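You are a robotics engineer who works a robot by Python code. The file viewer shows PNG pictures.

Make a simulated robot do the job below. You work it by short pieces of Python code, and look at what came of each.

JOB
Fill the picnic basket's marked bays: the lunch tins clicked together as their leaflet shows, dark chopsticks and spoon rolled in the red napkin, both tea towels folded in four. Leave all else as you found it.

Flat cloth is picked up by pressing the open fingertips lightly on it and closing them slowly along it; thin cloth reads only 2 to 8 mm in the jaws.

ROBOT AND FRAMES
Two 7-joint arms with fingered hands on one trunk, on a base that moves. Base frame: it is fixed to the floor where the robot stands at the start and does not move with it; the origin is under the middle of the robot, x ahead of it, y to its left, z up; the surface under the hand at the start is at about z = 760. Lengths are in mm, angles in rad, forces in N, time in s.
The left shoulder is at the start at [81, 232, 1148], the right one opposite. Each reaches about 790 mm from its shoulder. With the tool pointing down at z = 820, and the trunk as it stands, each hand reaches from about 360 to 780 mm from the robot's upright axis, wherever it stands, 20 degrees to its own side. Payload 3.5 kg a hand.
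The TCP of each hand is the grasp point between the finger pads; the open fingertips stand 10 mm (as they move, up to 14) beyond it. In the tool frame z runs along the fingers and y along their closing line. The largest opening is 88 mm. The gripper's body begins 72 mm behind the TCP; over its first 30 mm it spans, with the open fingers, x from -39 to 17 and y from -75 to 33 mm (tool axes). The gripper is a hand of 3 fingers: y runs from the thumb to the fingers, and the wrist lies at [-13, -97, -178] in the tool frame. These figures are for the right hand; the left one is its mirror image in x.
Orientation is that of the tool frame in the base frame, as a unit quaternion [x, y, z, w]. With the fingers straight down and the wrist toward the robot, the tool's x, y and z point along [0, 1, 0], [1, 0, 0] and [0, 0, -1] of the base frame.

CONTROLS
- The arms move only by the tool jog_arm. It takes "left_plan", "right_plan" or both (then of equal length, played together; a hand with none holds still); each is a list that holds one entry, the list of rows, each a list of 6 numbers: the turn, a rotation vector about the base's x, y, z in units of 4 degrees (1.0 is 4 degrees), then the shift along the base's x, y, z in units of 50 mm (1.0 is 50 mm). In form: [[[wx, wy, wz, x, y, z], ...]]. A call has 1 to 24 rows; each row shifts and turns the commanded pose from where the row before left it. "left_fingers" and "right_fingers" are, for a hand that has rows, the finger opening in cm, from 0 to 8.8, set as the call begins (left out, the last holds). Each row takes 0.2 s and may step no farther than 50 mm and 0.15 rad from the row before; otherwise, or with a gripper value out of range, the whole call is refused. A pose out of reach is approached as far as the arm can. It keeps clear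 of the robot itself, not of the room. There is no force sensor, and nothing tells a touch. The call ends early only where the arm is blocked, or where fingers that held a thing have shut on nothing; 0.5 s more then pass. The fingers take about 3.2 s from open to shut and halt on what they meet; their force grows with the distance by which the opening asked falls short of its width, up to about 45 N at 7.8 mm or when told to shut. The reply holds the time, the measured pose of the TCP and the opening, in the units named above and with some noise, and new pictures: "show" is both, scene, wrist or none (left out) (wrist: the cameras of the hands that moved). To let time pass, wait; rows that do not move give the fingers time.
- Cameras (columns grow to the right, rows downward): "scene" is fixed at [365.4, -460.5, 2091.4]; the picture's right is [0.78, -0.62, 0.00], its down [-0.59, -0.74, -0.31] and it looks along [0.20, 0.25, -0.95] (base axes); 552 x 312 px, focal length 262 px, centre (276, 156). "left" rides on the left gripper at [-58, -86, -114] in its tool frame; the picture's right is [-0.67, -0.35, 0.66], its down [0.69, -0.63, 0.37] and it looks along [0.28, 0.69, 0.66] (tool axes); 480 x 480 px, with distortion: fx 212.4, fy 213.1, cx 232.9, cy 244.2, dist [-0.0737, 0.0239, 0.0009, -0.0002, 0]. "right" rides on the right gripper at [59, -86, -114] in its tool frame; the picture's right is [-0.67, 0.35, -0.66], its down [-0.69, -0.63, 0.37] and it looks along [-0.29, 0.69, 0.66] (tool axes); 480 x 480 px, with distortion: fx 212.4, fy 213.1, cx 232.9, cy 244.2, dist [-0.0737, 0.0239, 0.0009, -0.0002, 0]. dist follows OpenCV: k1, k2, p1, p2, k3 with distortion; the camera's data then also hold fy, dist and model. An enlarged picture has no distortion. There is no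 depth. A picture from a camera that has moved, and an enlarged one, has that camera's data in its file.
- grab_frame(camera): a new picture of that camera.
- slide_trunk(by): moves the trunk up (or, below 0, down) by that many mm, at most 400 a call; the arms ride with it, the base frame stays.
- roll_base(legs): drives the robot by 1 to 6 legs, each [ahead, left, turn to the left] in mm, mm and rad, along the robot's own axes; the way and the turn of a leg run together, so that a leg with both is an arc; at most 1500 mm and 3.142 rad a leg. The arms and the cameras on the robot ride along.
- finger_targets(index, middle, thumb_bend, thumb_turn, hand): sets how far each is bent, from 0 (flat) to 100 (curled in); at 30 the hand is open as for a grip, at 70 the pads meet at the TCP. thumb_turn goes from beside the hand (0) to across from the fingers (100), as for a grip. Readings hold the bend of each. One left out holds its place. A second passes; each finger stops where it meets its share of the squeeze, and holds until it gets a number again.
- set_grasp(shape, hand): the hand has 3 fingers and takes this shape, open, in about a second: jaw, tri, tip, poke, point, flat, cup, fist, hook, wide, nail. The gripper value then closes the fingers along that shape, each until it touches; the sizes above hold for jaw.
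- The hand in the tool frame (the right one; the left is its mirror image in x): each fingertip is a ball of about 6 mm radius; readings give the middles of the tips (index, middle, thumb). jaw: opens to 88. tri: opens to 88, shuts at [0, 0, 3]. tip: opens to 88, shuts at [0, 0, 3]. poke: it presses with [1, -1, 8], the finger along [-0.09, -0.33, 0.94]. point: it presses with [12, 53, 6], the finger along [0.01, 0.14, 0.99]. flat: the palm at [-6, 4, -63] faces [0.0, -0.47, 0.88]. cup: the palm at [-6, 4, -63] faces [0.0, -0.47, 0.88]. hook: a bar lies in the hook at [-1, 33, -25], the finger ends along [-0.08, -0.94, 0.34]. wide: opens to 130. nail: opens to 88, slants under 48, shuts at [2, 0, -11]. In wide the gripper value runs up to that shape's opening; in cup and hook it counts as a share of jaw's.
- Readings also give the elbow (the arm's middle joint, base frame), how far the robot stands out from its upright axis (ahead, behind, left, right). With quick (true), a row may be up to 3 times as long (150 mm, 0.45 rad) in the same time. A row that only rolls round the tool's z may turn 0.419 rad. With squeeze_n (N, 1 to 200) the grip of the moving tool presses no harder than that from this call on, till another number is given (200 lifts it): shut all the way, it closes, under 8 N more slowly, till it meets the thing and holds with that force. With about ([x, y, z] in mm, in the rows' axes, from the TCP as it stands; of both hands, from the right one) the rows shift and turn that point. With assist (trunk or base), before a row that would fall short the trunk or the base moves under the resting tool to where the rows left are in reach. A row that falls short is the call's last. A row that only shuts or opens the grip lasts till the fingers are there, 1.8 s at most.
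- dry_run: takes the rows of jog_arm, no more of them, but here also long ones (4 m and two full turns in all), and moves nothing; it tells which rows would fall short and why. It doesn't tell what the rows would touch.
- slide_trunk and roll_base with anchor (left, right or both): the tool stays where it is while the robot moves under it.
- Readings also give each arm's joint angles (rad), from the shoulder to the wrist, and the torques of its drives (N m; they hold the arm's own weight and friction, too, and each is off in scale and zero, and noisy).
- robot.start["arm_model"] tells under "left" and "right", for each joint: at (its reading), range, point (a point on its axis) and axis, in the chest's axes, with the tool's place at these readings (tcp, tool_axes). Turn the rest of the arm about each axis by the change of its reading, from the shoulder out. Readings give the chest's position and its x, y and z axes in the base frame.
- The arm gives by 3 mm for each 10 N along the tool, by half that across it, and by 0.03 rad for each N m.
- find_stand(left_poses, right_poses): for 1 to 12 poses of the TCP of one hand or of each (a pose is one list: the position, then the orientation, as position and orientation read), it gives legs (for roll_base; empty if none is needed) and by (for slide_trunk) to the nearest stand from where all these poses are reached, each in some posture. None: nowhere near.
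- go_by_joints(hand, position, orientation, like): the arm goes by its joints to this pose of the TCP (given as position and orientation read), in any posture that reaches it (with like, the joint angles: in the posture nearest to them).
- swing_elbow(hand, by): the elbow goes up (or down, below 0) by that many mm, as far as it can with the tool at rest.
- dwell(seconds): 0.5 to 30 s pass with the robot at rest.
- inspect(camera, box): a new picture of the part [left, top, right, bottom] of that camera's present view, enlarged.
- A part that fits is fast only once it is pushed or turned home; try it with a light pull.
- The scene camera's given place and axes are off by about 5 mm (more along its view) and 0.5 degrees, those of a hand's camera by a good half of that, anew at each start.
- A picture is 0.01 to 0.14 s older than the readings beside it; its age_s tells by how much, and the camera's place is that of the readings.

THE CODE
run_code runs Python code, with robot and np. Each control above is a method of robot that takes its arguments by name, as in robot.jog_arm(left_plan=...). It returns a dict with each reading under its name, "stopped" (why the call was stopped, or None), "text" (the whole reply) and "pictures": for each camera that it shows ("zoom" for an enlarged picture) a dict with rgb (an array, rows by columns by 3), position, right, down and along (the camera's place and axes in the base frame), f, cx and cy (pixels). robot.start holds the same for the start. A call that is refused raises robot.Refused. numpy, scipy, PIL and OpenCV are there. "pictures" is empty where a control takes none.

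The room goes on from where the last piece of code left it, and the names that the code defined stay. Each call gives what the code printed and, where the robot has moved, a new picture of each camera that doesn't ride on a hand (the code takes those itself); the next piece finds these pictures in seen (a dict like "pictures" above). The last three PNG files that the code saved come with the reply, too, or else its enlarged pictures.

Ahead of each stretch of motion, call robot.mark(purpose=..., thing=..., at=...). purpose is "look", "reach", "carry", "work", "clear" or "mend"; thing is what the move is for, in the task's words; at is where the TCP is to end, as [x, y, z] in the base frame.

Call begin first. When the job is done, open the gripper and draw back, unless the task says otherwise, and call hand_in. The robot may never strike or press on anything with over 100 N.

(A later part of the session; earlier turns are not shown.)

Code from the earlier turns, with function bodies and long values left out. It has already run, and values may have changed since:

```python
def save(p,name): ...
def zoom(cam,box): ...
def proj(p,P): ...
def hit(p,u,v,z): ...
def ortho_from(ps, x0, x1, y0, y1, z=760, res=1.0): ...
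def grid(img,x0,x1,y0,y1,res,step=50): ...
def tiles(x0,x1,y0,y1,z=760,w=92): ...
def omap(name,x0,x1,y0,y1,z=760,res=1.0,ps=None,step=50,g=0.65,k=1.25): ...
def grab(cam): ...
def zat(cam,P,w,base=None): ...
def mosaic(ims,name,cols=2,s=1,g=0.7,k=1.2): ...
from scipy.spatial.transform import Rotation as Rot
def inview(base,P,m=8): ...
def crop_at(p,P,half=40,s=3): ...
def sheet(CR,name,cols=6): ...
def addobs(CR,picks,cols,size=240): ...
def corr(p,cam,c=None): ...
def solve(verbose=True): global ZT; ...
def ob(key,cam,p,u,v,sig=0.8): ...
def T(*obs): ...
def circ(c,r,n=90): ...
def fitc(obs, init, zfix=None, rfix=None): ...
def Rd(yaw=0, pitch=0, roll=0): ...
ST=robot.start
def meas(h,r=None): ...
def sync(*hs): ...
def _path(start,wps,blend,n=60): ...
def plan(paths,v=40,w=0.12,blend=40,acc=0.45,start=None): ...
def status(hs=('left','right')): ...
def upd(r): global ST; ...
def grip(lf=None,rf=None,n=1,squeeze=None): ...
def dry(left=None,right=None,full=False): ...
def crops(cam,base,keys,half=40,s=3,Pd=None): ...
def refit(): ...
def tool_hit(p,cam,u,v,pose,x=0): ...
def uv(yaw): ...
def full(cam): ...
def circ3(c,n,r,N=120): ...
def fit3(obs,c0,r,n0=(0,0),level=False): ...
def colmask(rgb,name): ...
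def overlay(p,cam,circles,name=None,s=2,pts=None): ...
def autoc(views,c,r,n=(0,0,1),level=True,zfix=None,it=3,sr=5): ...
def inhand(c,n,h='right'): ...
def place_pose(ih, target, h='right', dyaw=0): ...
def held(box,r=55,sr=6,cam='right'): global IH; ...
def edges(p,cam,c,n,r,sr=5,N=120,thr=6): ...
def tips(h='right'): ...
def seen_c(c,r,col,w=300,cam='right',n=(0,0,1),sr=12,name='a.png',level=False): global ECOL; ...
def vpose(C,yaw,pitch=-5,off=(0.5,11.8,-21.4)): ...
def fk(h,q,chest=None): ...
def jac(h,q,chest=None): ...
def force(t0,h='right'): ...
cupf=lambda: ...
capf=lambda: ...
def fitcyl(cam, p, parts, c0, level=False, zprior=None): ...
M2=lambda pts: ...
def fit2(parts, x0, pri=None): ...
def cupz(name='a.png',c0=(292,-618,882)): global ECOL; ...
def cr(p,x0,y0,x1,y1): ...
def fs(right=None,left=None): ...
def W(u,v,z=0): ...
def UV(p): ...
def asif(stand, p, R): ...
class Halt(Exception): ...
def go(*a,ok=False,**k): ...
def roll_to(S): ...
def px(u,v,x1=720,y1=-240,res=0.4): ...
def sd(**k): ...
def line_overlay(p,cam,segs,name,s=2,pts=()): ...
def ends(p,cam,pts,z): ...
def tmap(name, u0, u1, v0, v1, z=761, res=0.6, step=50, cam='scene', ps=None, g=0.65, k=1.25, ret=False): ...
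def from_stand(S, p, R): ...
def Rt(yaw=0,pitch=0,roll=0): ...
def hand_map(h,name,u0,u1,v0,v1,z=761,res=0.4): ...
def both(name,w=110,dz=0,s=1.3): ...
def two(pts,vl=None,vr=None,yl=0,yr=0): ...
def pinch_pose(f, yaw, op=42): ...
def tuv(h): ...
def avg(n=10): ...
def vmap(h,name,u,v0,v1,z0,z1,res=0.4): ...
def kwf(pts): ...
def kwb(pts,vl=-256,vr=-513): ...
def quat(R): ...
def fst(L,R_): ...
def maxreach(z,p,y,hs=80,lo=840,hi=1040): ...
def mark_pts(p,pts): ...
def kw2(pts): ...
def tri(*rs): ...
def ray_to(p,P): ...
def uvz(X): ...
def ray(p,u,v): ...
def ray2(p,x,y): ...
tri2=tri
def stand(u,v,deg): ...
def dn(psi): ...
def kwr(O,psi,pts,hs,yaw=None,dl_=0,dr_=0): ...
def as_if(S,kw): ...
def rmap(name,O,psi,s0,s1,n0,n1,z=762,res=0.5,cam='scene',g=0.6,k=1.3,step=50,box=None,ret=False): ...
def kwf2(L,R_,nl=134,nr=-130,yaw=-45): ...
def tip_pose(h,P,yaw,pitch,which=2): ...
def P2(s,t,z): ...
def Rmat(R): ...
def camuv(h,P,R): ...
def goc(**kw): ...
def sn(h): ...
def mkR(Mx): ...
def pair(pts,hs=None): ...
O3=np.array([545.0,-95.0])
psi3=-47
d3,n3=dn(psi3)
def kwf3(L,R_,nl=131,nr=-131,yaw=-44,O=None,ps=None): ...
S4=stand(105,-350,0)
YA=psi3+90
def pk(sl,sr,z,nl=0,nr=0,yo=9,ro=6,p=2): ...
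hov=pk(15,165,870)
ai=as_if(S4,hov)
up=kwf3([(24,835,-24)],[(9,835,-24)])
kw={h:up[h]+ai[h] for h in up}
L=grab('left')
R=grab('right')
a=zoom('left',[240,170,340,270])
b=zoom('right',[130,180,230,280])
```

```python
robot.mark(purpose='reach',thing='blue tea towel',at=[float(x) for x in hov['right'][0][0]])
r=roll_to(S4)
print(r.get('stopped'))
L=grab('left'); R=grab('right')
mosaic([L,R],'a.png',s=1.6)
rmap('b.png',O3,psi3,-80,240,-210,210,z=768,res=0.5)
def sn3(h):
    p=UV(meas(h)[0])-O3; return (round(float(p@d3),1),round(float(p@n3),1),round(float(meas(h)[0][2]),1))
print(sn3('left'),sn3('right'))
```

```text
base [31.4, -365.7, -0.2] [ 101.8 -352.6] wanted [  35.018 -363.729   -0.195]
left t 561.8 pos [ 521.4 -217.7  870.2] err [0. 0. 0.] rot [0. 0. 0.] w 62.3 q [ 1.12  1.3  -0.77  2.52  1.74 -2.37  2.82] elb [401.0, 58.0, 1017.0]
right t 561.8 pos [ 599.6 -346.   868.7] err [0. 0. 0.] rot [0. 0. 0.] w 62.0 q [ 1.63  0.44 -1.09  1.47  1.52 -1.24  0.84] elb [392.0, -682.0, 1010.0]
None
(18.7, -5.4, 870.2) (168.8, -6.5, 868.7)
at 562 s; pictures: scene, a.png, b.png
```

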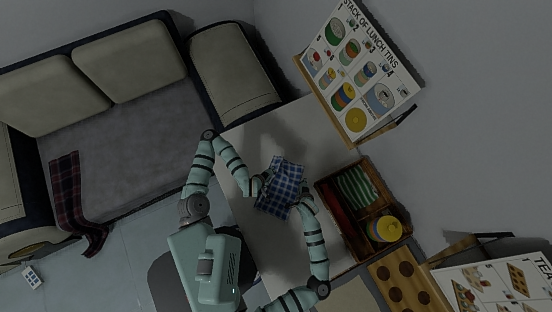

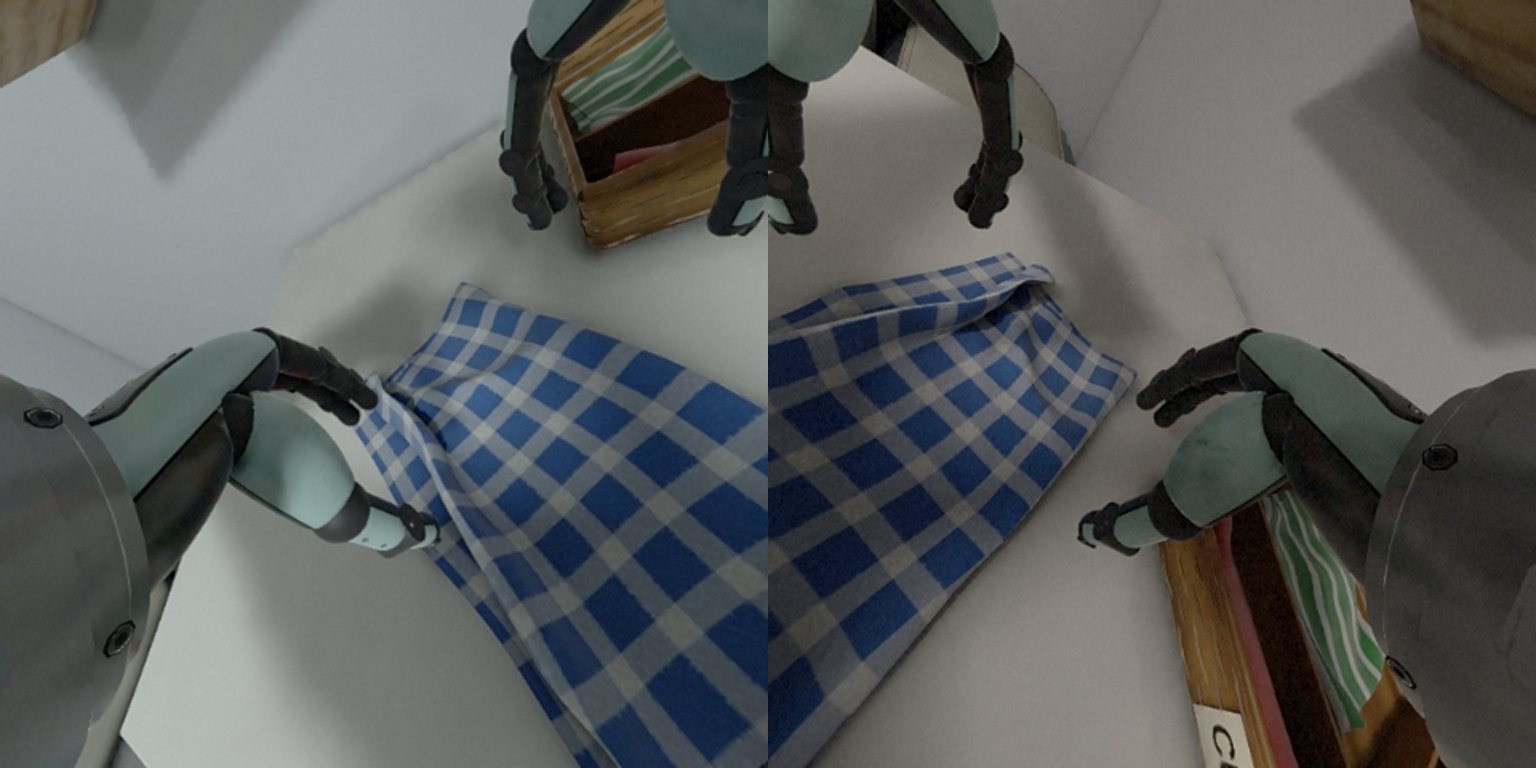

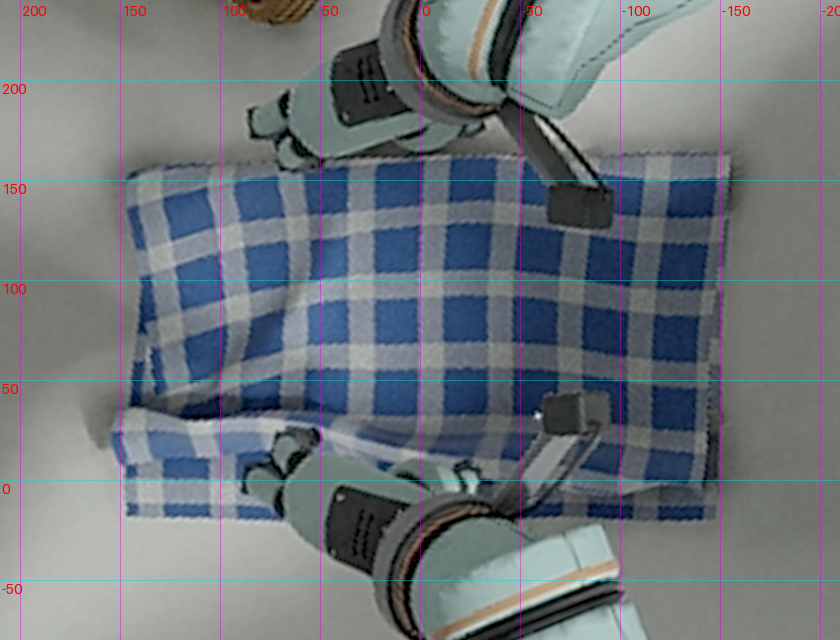

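```python
SL,SR=36,148
k1=pk(SL,SR,800,-1,-1); k2=pk(SL,SR,767,-1,-1)
kw={h:k1[h]+k2[h] for h in k1}
print(sd(**kw))
RL0=Rmat(Rt(-9,2,-6)); RR0=Rmat(Rt(9,2,6)); HS2=(SR-SL)/2
c0=O3+(SL+SR)/2*d3-1*n3; print(c0,HS2)
t=pair([(c0[0],c0[1],767,YA,0)])
for h in t: print(h,(t[h][0][0]-k2[h][0][0]).round(2), np.degrees(Rot.from_matrix(Rmat(t[h][0][1])@Rmat(k2[h][0][1]).T).magnitude()))
print(ST['text'][:1500])
```

```text
every row is in reach
[ 607.01249542 -162.96653891] 56.0
left [0. 0. 0.] 8.971770140840451e-15
right [0. 0. 0.] 8.652595036745707e-15
t: 561.8
left_position: [521.4, -217.7, 870.2]
left_orientation: [0.555, 0.83, -0.015, 0.053]
left_grip_width: 62.3
left_shape: jaw
left_bend: [43.0, 43.0, 41.0, 99.0]
left_fingertips: [[-5.5, 35.4, 3.6], [9.4, 36.2, 2.8], [-0.1, -37.3, 4.0]]
left_joint angles: [1.117, 1.304, -0.766, 2.525, 1.744, -2.37, 2.822]
left_joint torques: [8.72, 5.64, 5.82, 1.03, -0.48, -0.11, -0.18]
left_elbow: [401.0, 58.0, 1017.0]
right_position: [599.6, -346.0, 868.7]
right_orientation: [0.416, 0.908, 0.038, -0.044]
right_grip_width: 62.0
right_shape: jaw
right_bend: [43.0, 43.0, 41.0, 99.0]
right_fingertips: [[5.1, 36.1, 4.6], [-8.9, 36.0, 4.5], [0.5, -37.6, 2.0]]
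right_joint angles: [1.63, 0.438, -1.091, 1.471, 1.518, -1.236, 0.84]
right_joint torques: [16.47, 1.88, 8.13, 1.9, -0.17, 0.26, 0.07]
right_elbow: [392.0, -682.0, 1010.0]
trunk travel left (down, up): [-136.0, 319.0]
robot x, y, heading: [31.4, -365.7, -0.2]
stands out: [600.0, 260.0, 550.0, 310.0]
chest position: [88.8, -375.9, 1050.6]
chest axes: [[0.9445, -0.1887, -0.2689], [0.1958, 0.9806, -0.0006], [0.2638, -0.0521, 0.9632]]
at 562 s; pictures: scene
```

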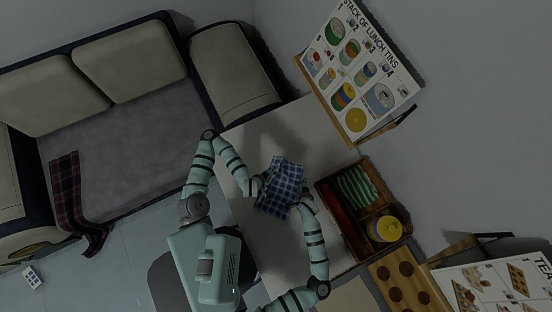

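```python
robot.mark(purpose='reach',thing='blue tea towel',at=[float(x) for x in k2['right'][0][0]])
goc(**kw,lf=42,rf=42,v=[22,8])
print(sn3('left'),sn3('right')); print(tuv('left'),tuv('right'))
both('a.png',w=200,s=1.3)
```

```text
rows 9
left t 564.1 pos [ 532.9 -230.2  771.5] err [-1.4 -0.   4.5] rot [-0.2  0.  -0.2] w 41.9 q [ 0.88  1.12 -0.87  2.37  1.24 -2.2   2.65] elb [387.0, 44.0, 937.0]
right t 564.1 pos [ 592.2 -325.   771.6] err [-1.1  0.4  4.6] rot [-0.3 -0.  -0. ] w 41.6 q [ 1.48  0.32 -1.17  1.37  1.29 -1.08  0.79] elb [381.0, -659.0, 953.0]
(35.3, -2.2, 771.5) (147.1, -1.8, 771.6)
[(593.0, -111.3, 770.4), (584.6, -99.6, 768.1), (544.7, -136.9, 769.3)] [(656.2, -179.3, 768.8), (667.4, -188.2, 767.3), (627.6, -225.5, 767.8)]
at 564 s; pictures: scene, a.png
```

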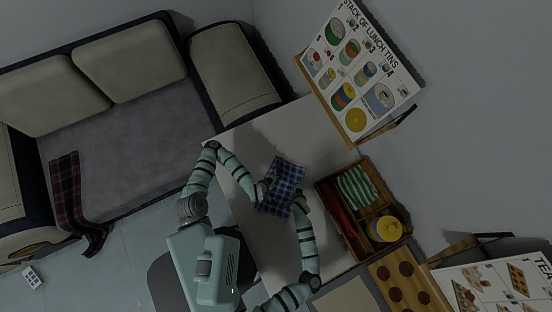

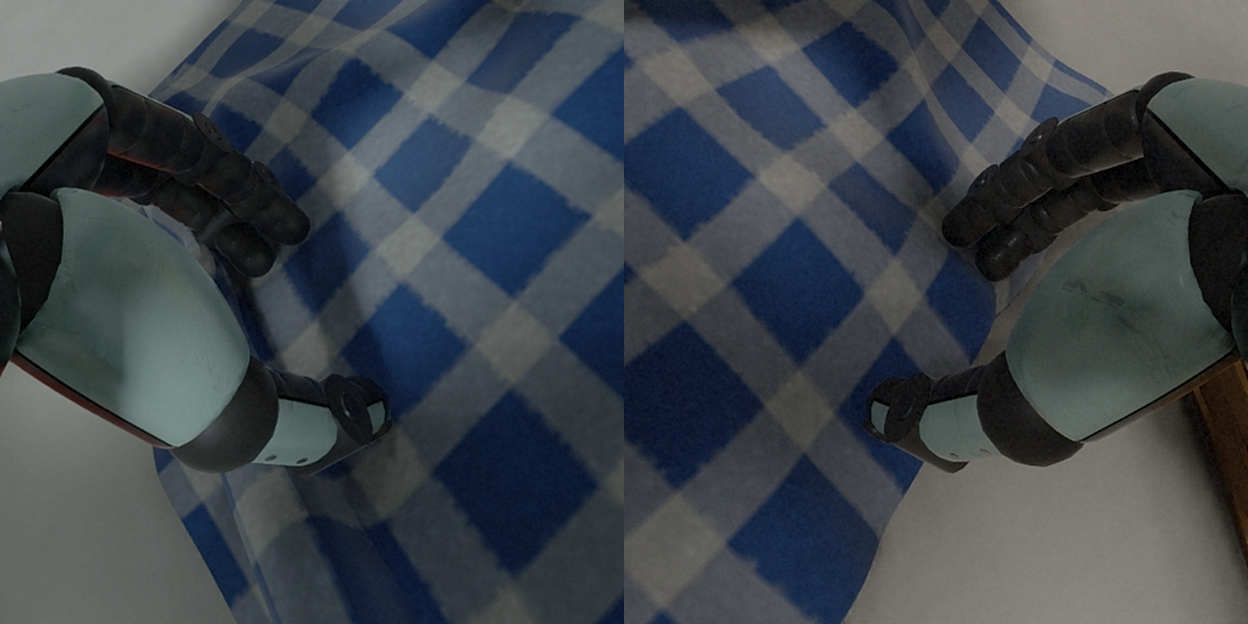

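```python
robot.mark(purpose='work',thing='blue tea towel',at=[float(x) for x in k2['right'][0][0]])
goc(**pk(SL,SR,766.5,-1,-1),lf=18,rf=18,squeeze=20,post=5)
both('a.png',w=200,s=1.3)
rmap('b.png',O3,psi3,-80,240,-210,210,z=768,res=0.5)
```

```text
rows 6
left t 566.3 pos [ 534.8 -230.2  769.9] err [ 0.5 -0.   3.4] rot [ 0.1 -0.4 -0.2] w 14.6 q [ 0.88  1.11 -0.88  2.37  1.23 -2.21  2.65] elb [387.0, 44.0, 936.0]
right t 566.3 pos [ 592.6 -323.7  770.7] err [-0.7  1.7  4.2] rot [-0.1 -0.3 -0. ] w 12.3 q [ 1.48  0.32 -1.17  1.38  1.28 -1.08  0.8 ] elb [381.0, -659.0, 952.0]
at 566 s; pictures: scene, a.png, b.png
```

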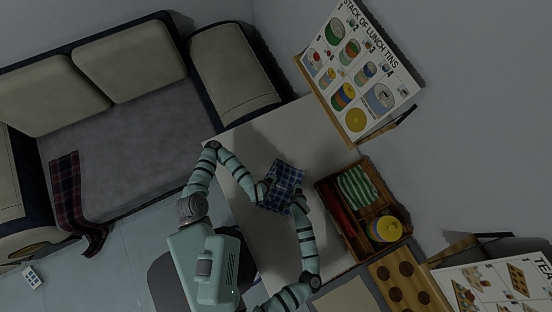

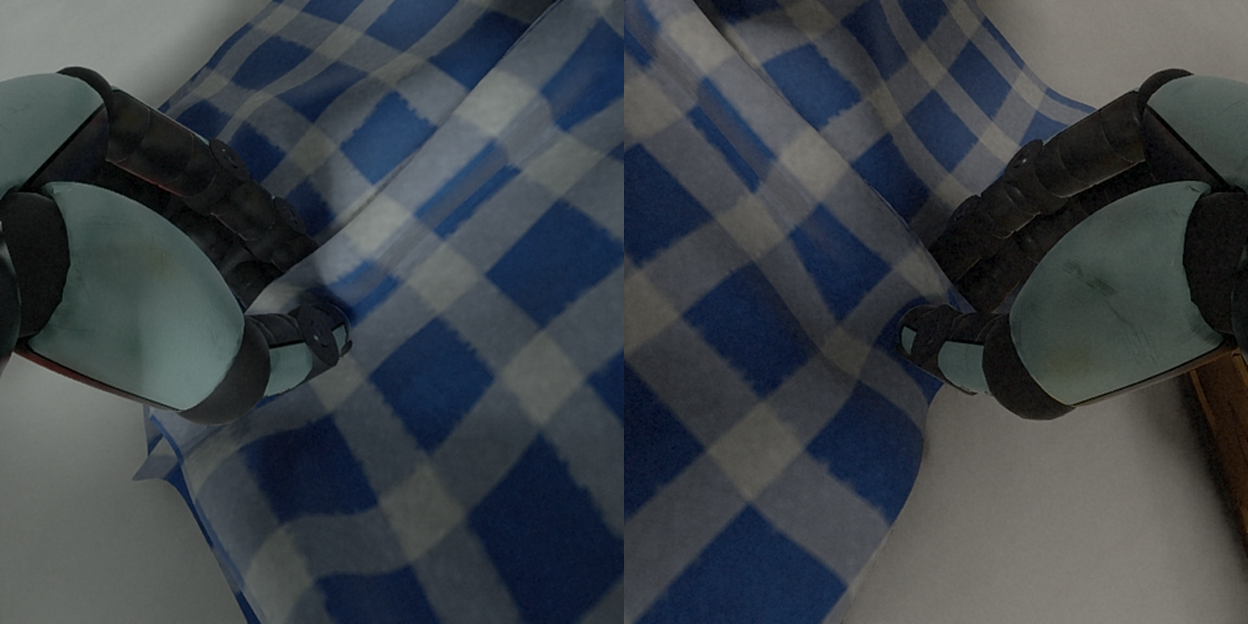

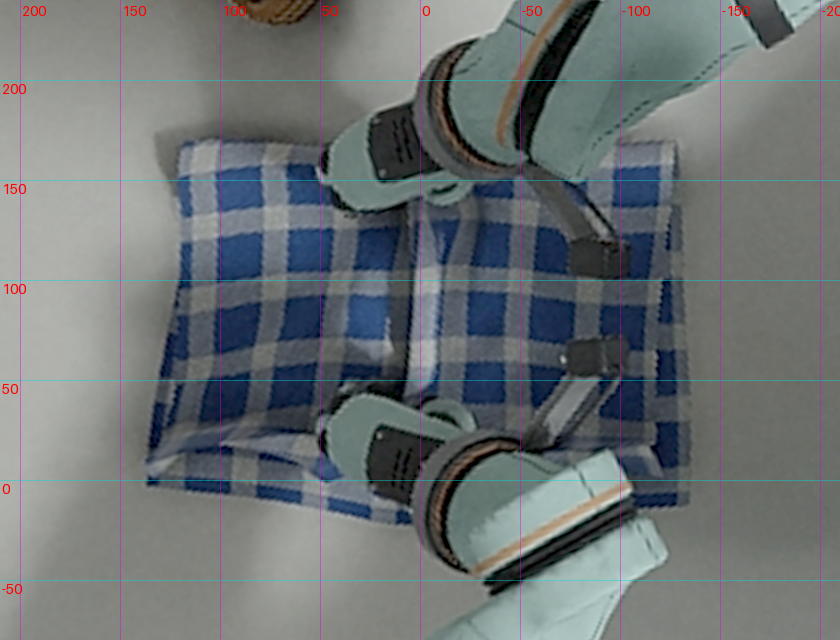

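```python
goc(**pk(SL,SR,768,-1,-1),lf=0,rf=0,squeeze=18,post=4)
kw=pk(SL,SR,815,-1,-1)
robot.mark(purpose='work',thing='blue tea towel',at=[float(x) for x in kw['right'][0][0]])
goc(**kw,v=10)
L=grab('left'); R=grab('right')
mosaic([L,R],'a.png',s=1.6)
rmap('b.png',O3,psi3,-80,240,-210,210,z=768,res=0.5)
```

```text
rows 5
left t 568.0 pos [ 534.5 -230.1  770.2] err [0.2 0.1 2.2] rot [-0.1 -0.3 -0.2] w 6.7 q [ 0.88  1.12 -0.88  2.37  1.24 -2.21  2.65] elb [387.0, 44.0, 936.0]
right t 568.0 pos [ 591.9 -323.6  771. ] err [-1.4  1.8  3. ] rot [-0.1 -0.3  0.1] w 7.6 q [ 1.48  0.32 -1.17  1.38  1.28 -1.08  0.8 ] elb [381.0, -660.0, 952.0]
rows 6
left t 569.8 pos [ 534.1 -229.7  815.5] err [-0.2  0.5  0.5] rot [-0.1 -0.  -0.2] w 4.9 q [ 0.99  1.18 -0.83  2.44  1.47 -2.32  2.74] elb [400.0, 45.0, 967.0]
right t 569.8 pos [ 592.5 -325.1  815.3] err [-0.8  0.3  0.3] rot [-0.1 -0.   0.1] w 6.4 q [ 1.55  0.36 -1.14  1.44  1.37 -1.17  0.85] elb [388.0, -665.0, 977.0]
at 570 s; pictures: scene, a.png, b.png
```

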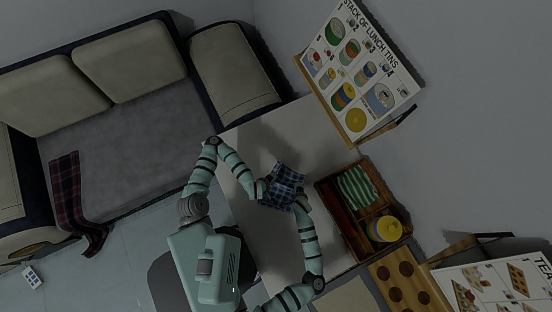

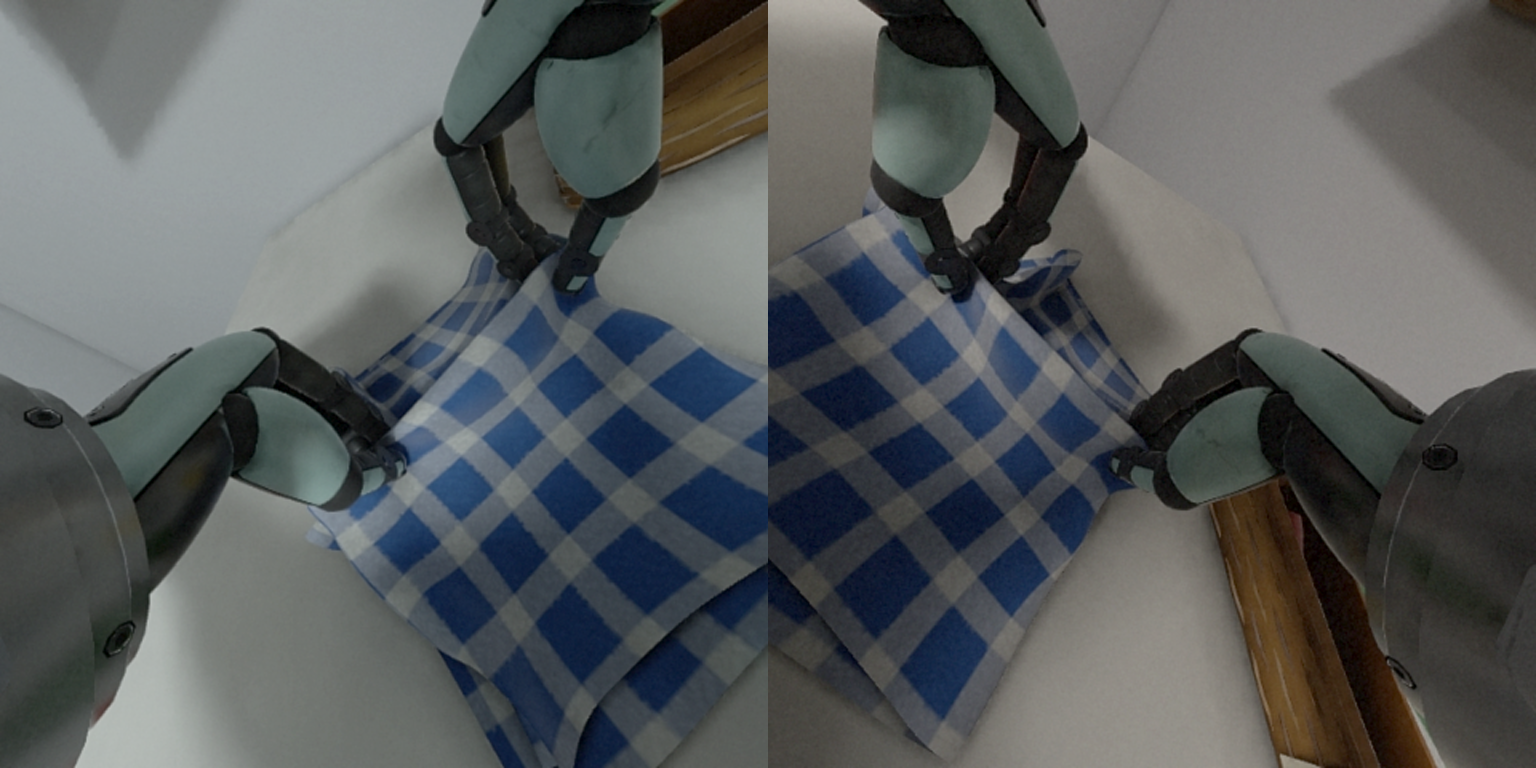

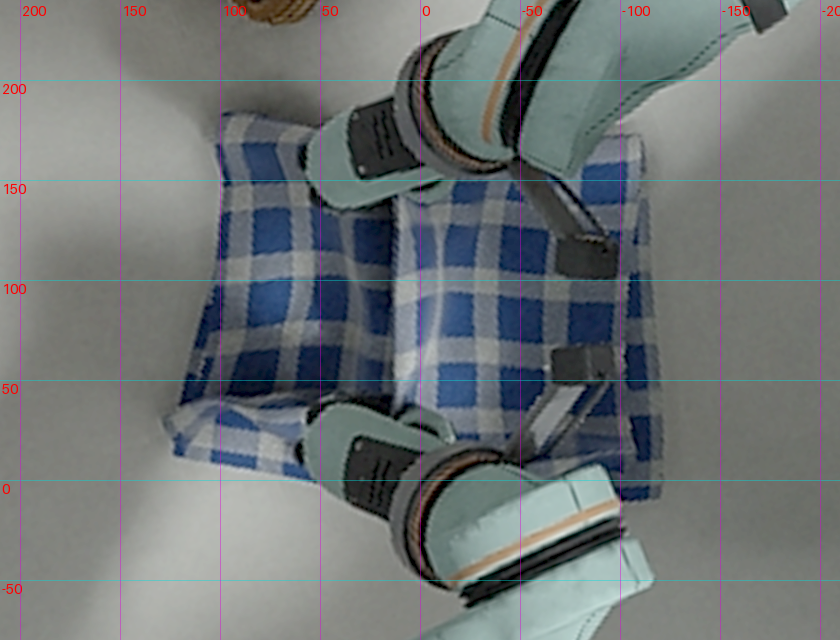

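```python
kw=pk(SL,SR,885,-1,-1)
robot.mark(purpose='work',thing='blue tea towel',at=[float(x) for x in kw['right'][0][0]])
goc(**kw,v=14)
L=grab('left'); R=grab('right')
mosaic([L,R],'a.png',s=1.6)
rmap('b.png',O3,psi3,-80,240,-210,210,z=800,res=0.5)
```

```text
rows 6
left t 571.5 pos [ 533.9 -229.6  884.6] err [-0.4  0.6 -0.4] rot [-0.1 -0.  -0.2] w 3.4 q [ 1.21  1.27 -0.79  2.47  1.81 -2.4   2.84] elb [415.0, 45.0, 1024.0]
right t 571.5 pos [ 592.  -324.   885.8] err [-1.3  1.4  0.8] rot [-0.1 -0.   0.1] w 6.3 q [ 1.68  0.4  -1.08  1.47  1.52 -1.28  0.9 ] elb [397.0, -666.0, 1018.0]
at 572 s; pictures: scene, a.png, b.png
```

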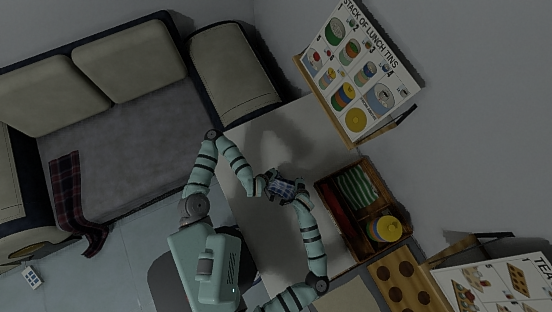

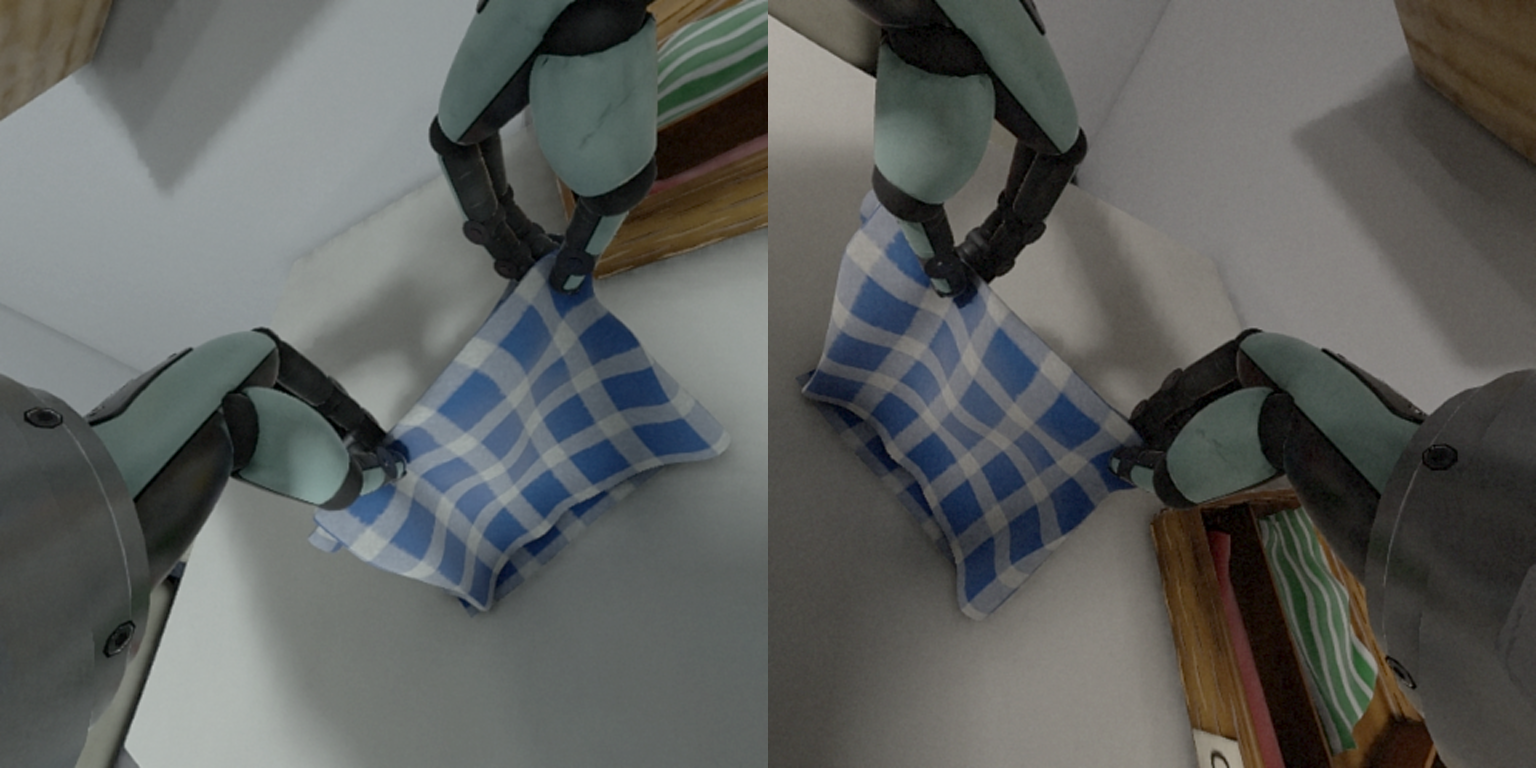

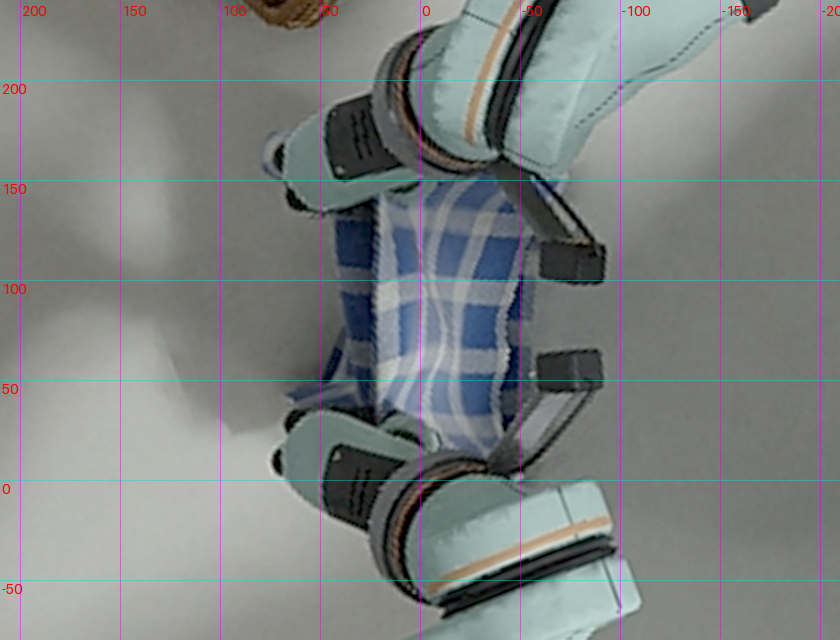

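```python
kw=pair([(c0[0],c0[1]-5,950,YA-3,0),(645,-260,972,20,14),(715,-355,975,0,30)])
print(sd(**kw))
a=zoom('left',[170,280,350,460]); b=zoom('right',[0,100,200,300])
mosaic([a,b],'a.png',s=1.4)
```

```text
every row is in reach
at 572 s; pictures: scene, a.png
```

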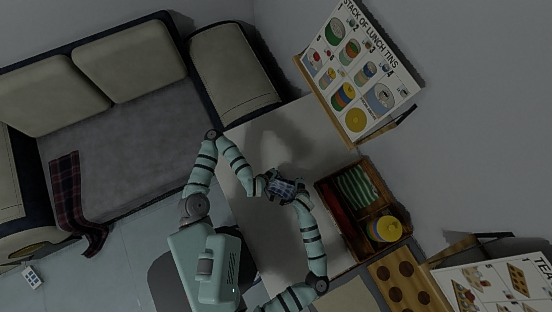

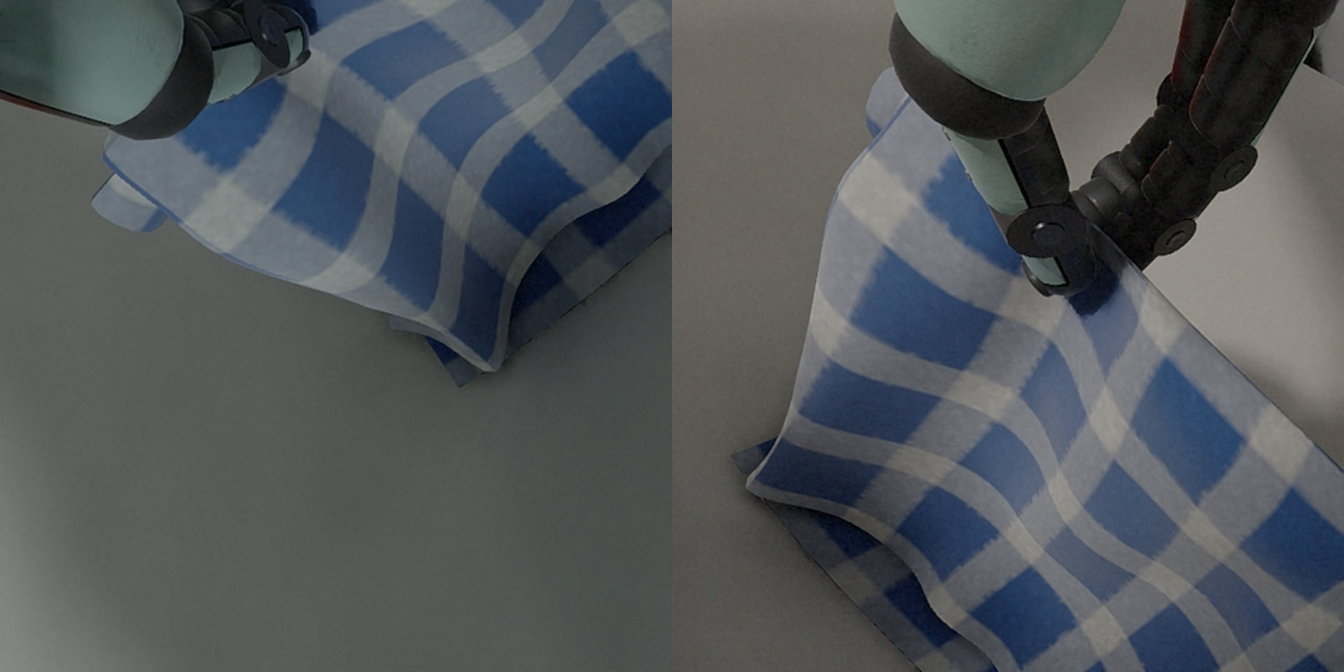

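```python
robot.mark(purpose='carry',thing='blue tea towel',at=[float(x) for x in kw['right'][-1][0]])
goc(**kw,v=[18,24,24],w=0.09)
L=grab('left'); R=grab('right')
mosaic([L,R],'a.png',s=1.6)
tmap('b.png',560,1080,-660,-160,z=800,res=0.6);
```

```text
rows 15
left t 575.2 pos [ 643.1 -433.   974.5] err [-0.2 -0.8 -0.5] rot [-0.   0.  -0.1] w 3.4 q [ 1.32  0.74 -0.74  2.06  0.85 -1.75  1.61] elb [472.0, -89.0, 964.0]
right t 575.2 pos [ 620.9 -542.6  975.3] err [-0.7 -0.5  0.3] rot [-0.1  0.1  0.3] w 3.2 q [ 1.55  0.94 -1.04  2.08  0.9  -1.59  1.81] elb [327.0, -816.0, 1041.0]
at 577 s; pictures: scene, a.png, b.png
```

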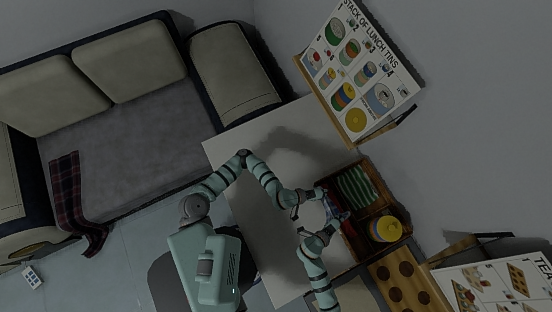

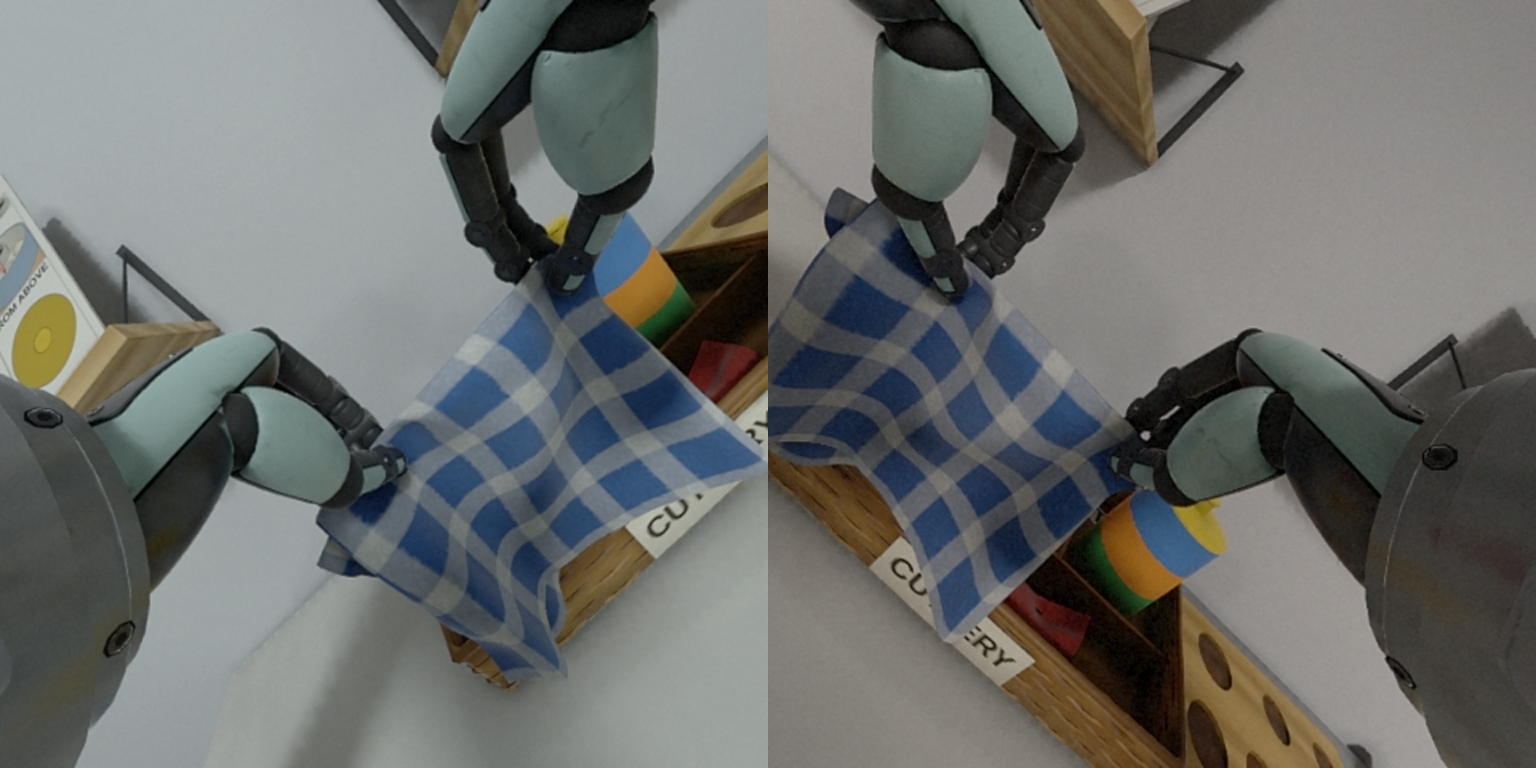

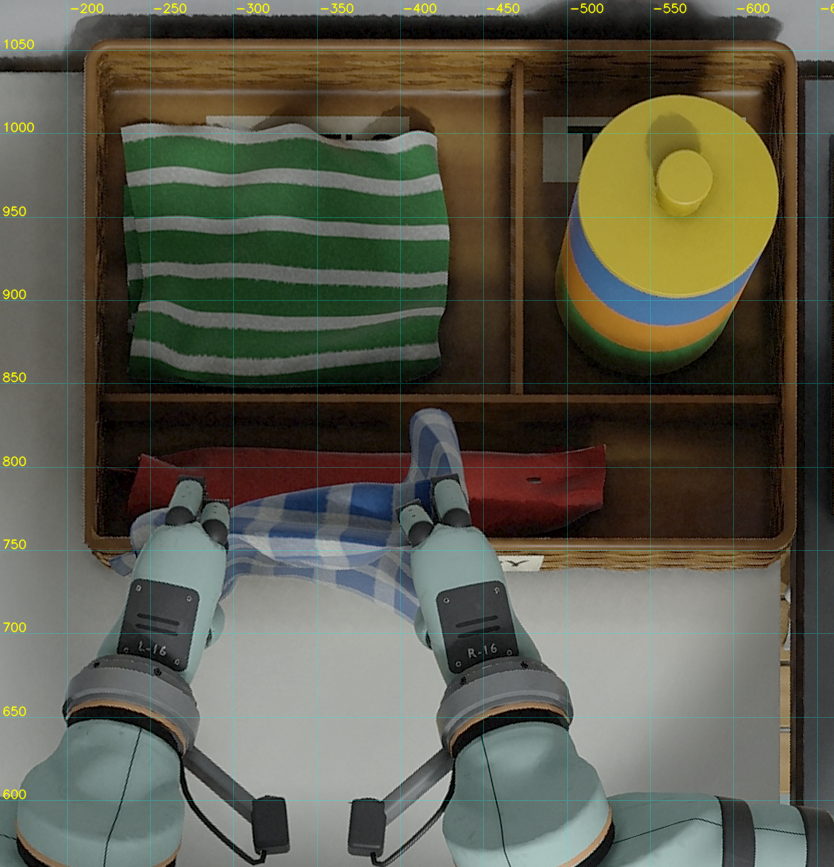

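```python
a=zoom('left',[280,200,480,460]); b=zoom('right',[0,200,200,460])
mosaic([a,b],'a.png',s=1.4)
print(a['rgb'].shape,b['rgb'].shape)
```

```text
(480, 480, 3) (480, 480, 3)
at 577 s; pictures: a.png
```

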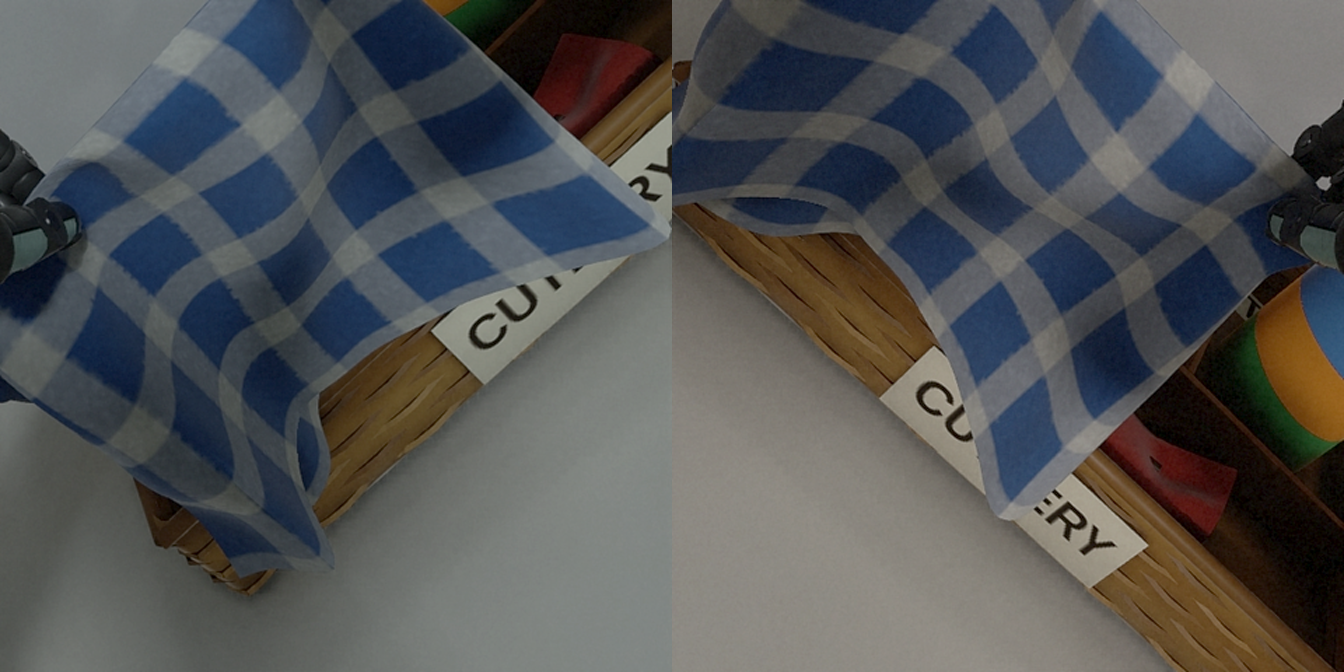

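```python
A=corr(a,'left'); B=corr(b,'right')
def T(pa,pb):
    X,e=tri2(ray2(A,pa[0]/1.4,pa[1]/1.4),ray2(B,(pb[0]-672)/1.4,pb[1]/1.4)); return uvz(X),e
print('near right corner',T((668,235),(1005,518)))
print('lower hem mid',T((320,392),(858,232)))
print('hem 2',T((497,280),(960,385)))
print('grips',tuv('left'),tuv('right'))
# far corner: scene ray only
for z in (830,850,870):
    ps=tmap(None,700,900,-500,-300,z=z)
    break
p=ps[0]; o=np.array(p['position']); q=W(833,-418,800)
for z in (820,840,860,880): print(z,uvz(o+(q-o)*(z-o[2])/(800-o[2])))
```

```text
near right corner (array([ 691.1, -418.1,  846. ]), [0.7, 0.7])
lower hem mid (array([ 725.8, -315.4,  846.1]), [0.5, 0.5])
hem 2 (array([ 699.7, -379.1,  862. ]), [0.2, 0.2])
grips [(722.5, -302.8, 975.8), (720.8, -290.6, 974.7), (711.0, -300.8, 970.8)] [(721.0, -404.0, 976.9), (723.8, -420.1, 976.4), (710.0, -409.7, 971.7)]
820 [ 827.  -417.4  820. ]
840 [ 821.1 -416.8  840. ]
860 [ 815.1 -416.2  860. ]
880 [ 809.1 -415.5  880. ]
at 577 s; pictures: 1661_zoom.png, 1662_zoom.png
```

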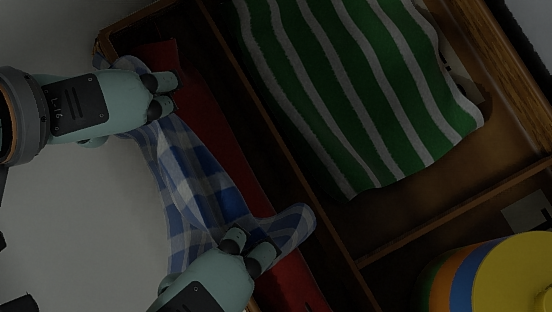

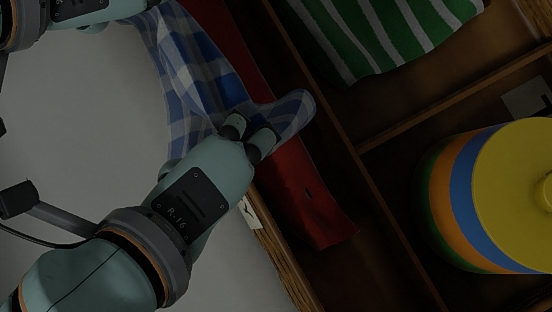

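```python
robot.mark(purpose='carry',thing='blue tea towel',at=[float(x) for x in meas('right')[0]])
r=upd(robot.slide_trunk(by=-130,anchor='both')); print(r.get('stopped')); status()
RL0=Rmat(Rt(-8,2,-6)); RR0=Rmat(Rt(6,2,5))
VC=-352
kw=pair([(850,VC,985,0,45),(985,VC,972,0,55),(1012,VC,950,0,56)])
print(sd(**kw))
print(sd(**pair([(850,VC,985,0,45),(985,VC,972,0,55),(1025,VC,950,0,56),(1027,VC,888,0,56),(972,VC,884,0,50),(940,VC,870,0,42),(912,VC,848,0,32),(890,VC,828,0,20)])))
```

```text
None
left t 579.6 pos [ 642.5 -433.1  975.9] err [-0.8 -0.9  0.9] rot [-0.2 -0.2 -0. ] w 3.4 q [ 1.96  0.8  -0.53  2.11  1.56 -2.37  1.9 ] elb [562.0, -142.0, 902.0]
right t 579.6 pos [ 620.6 -542.8  976.2] err [-1.  -0.7  1.2] rot [-0.1 -0.5 -0. ] w 3.5 q [ 2.15  1.04 -0.81  2.13  1.54 -2.03  1.9 ] elb [399.0, -814.0, 964.0]
every row is in reach
every row is in reach
at 580 s; pictures: scene
```

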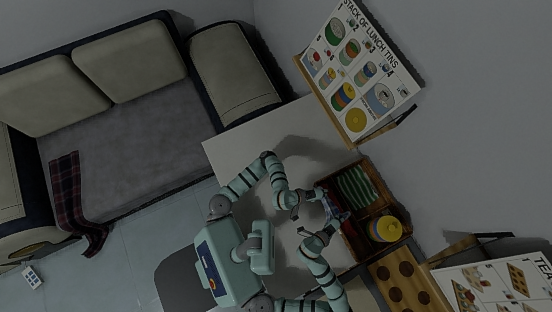

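```python
status()
kw=pair([(850,VC,987,0,45),(975,VC,972,0,55),(1005,VC,945,0,56)])
robot.mark(purpose='carry',thing='blue tea towel',at=[float(x) for x in kw['right'][-1][0]])
goc(**kw,v=[26,26,14],w=0.09)
L=grab('left'); R=grab('right')
mosaic([L,R],'a.png',s=1.6)
tmap('b.png',700,1100,-660,-160,z=850,res=0.6);
```

```text
left t 579.6 pos [ 642.5 -433.1  975.9] err [-0.8 -0.9  0.9] rot [-0.2 -0.2 -0. ] w 3.4 q [ 1.96  0.8  -0.53  2.11  1.56 -2.37  1.9 ] elb [562.0, -142.0, 902.0]
right t 579.6 pos [ 620.6 -542.8  976.2] err [-1.  -0.7  1.2] rot [-0.1 -0.5 -0. ] w 3.5 q [ 2.15  1.04 -0.81  2.13  1.54 -2.03  1.9 ] elb [399.0, -814.0, 964.0]
rows 14
left t 583.4 pos [ 928.6 -486.3  944.7] err [ 0.2 -0.7 -0.3] rot [0.1 0.  0.1] w 3.4 q [ 1.9   0.6  -0.7   1.08  0.23 -0.77  1.12] elb [562.0, -200.0, 861.0]
right t 583.4 pos [ 906.6 -594.8  944.8] err [-0.   0.6 -0.2] rot [-0.3  0.3  0.1] w 3.9 q [ 2.    0.68 -0.98  1.08  0.25 -0.81  1.41] elb [456.0, -732.0, 893.0]
at 584 s; pictures: scene, a.png, b.png
```

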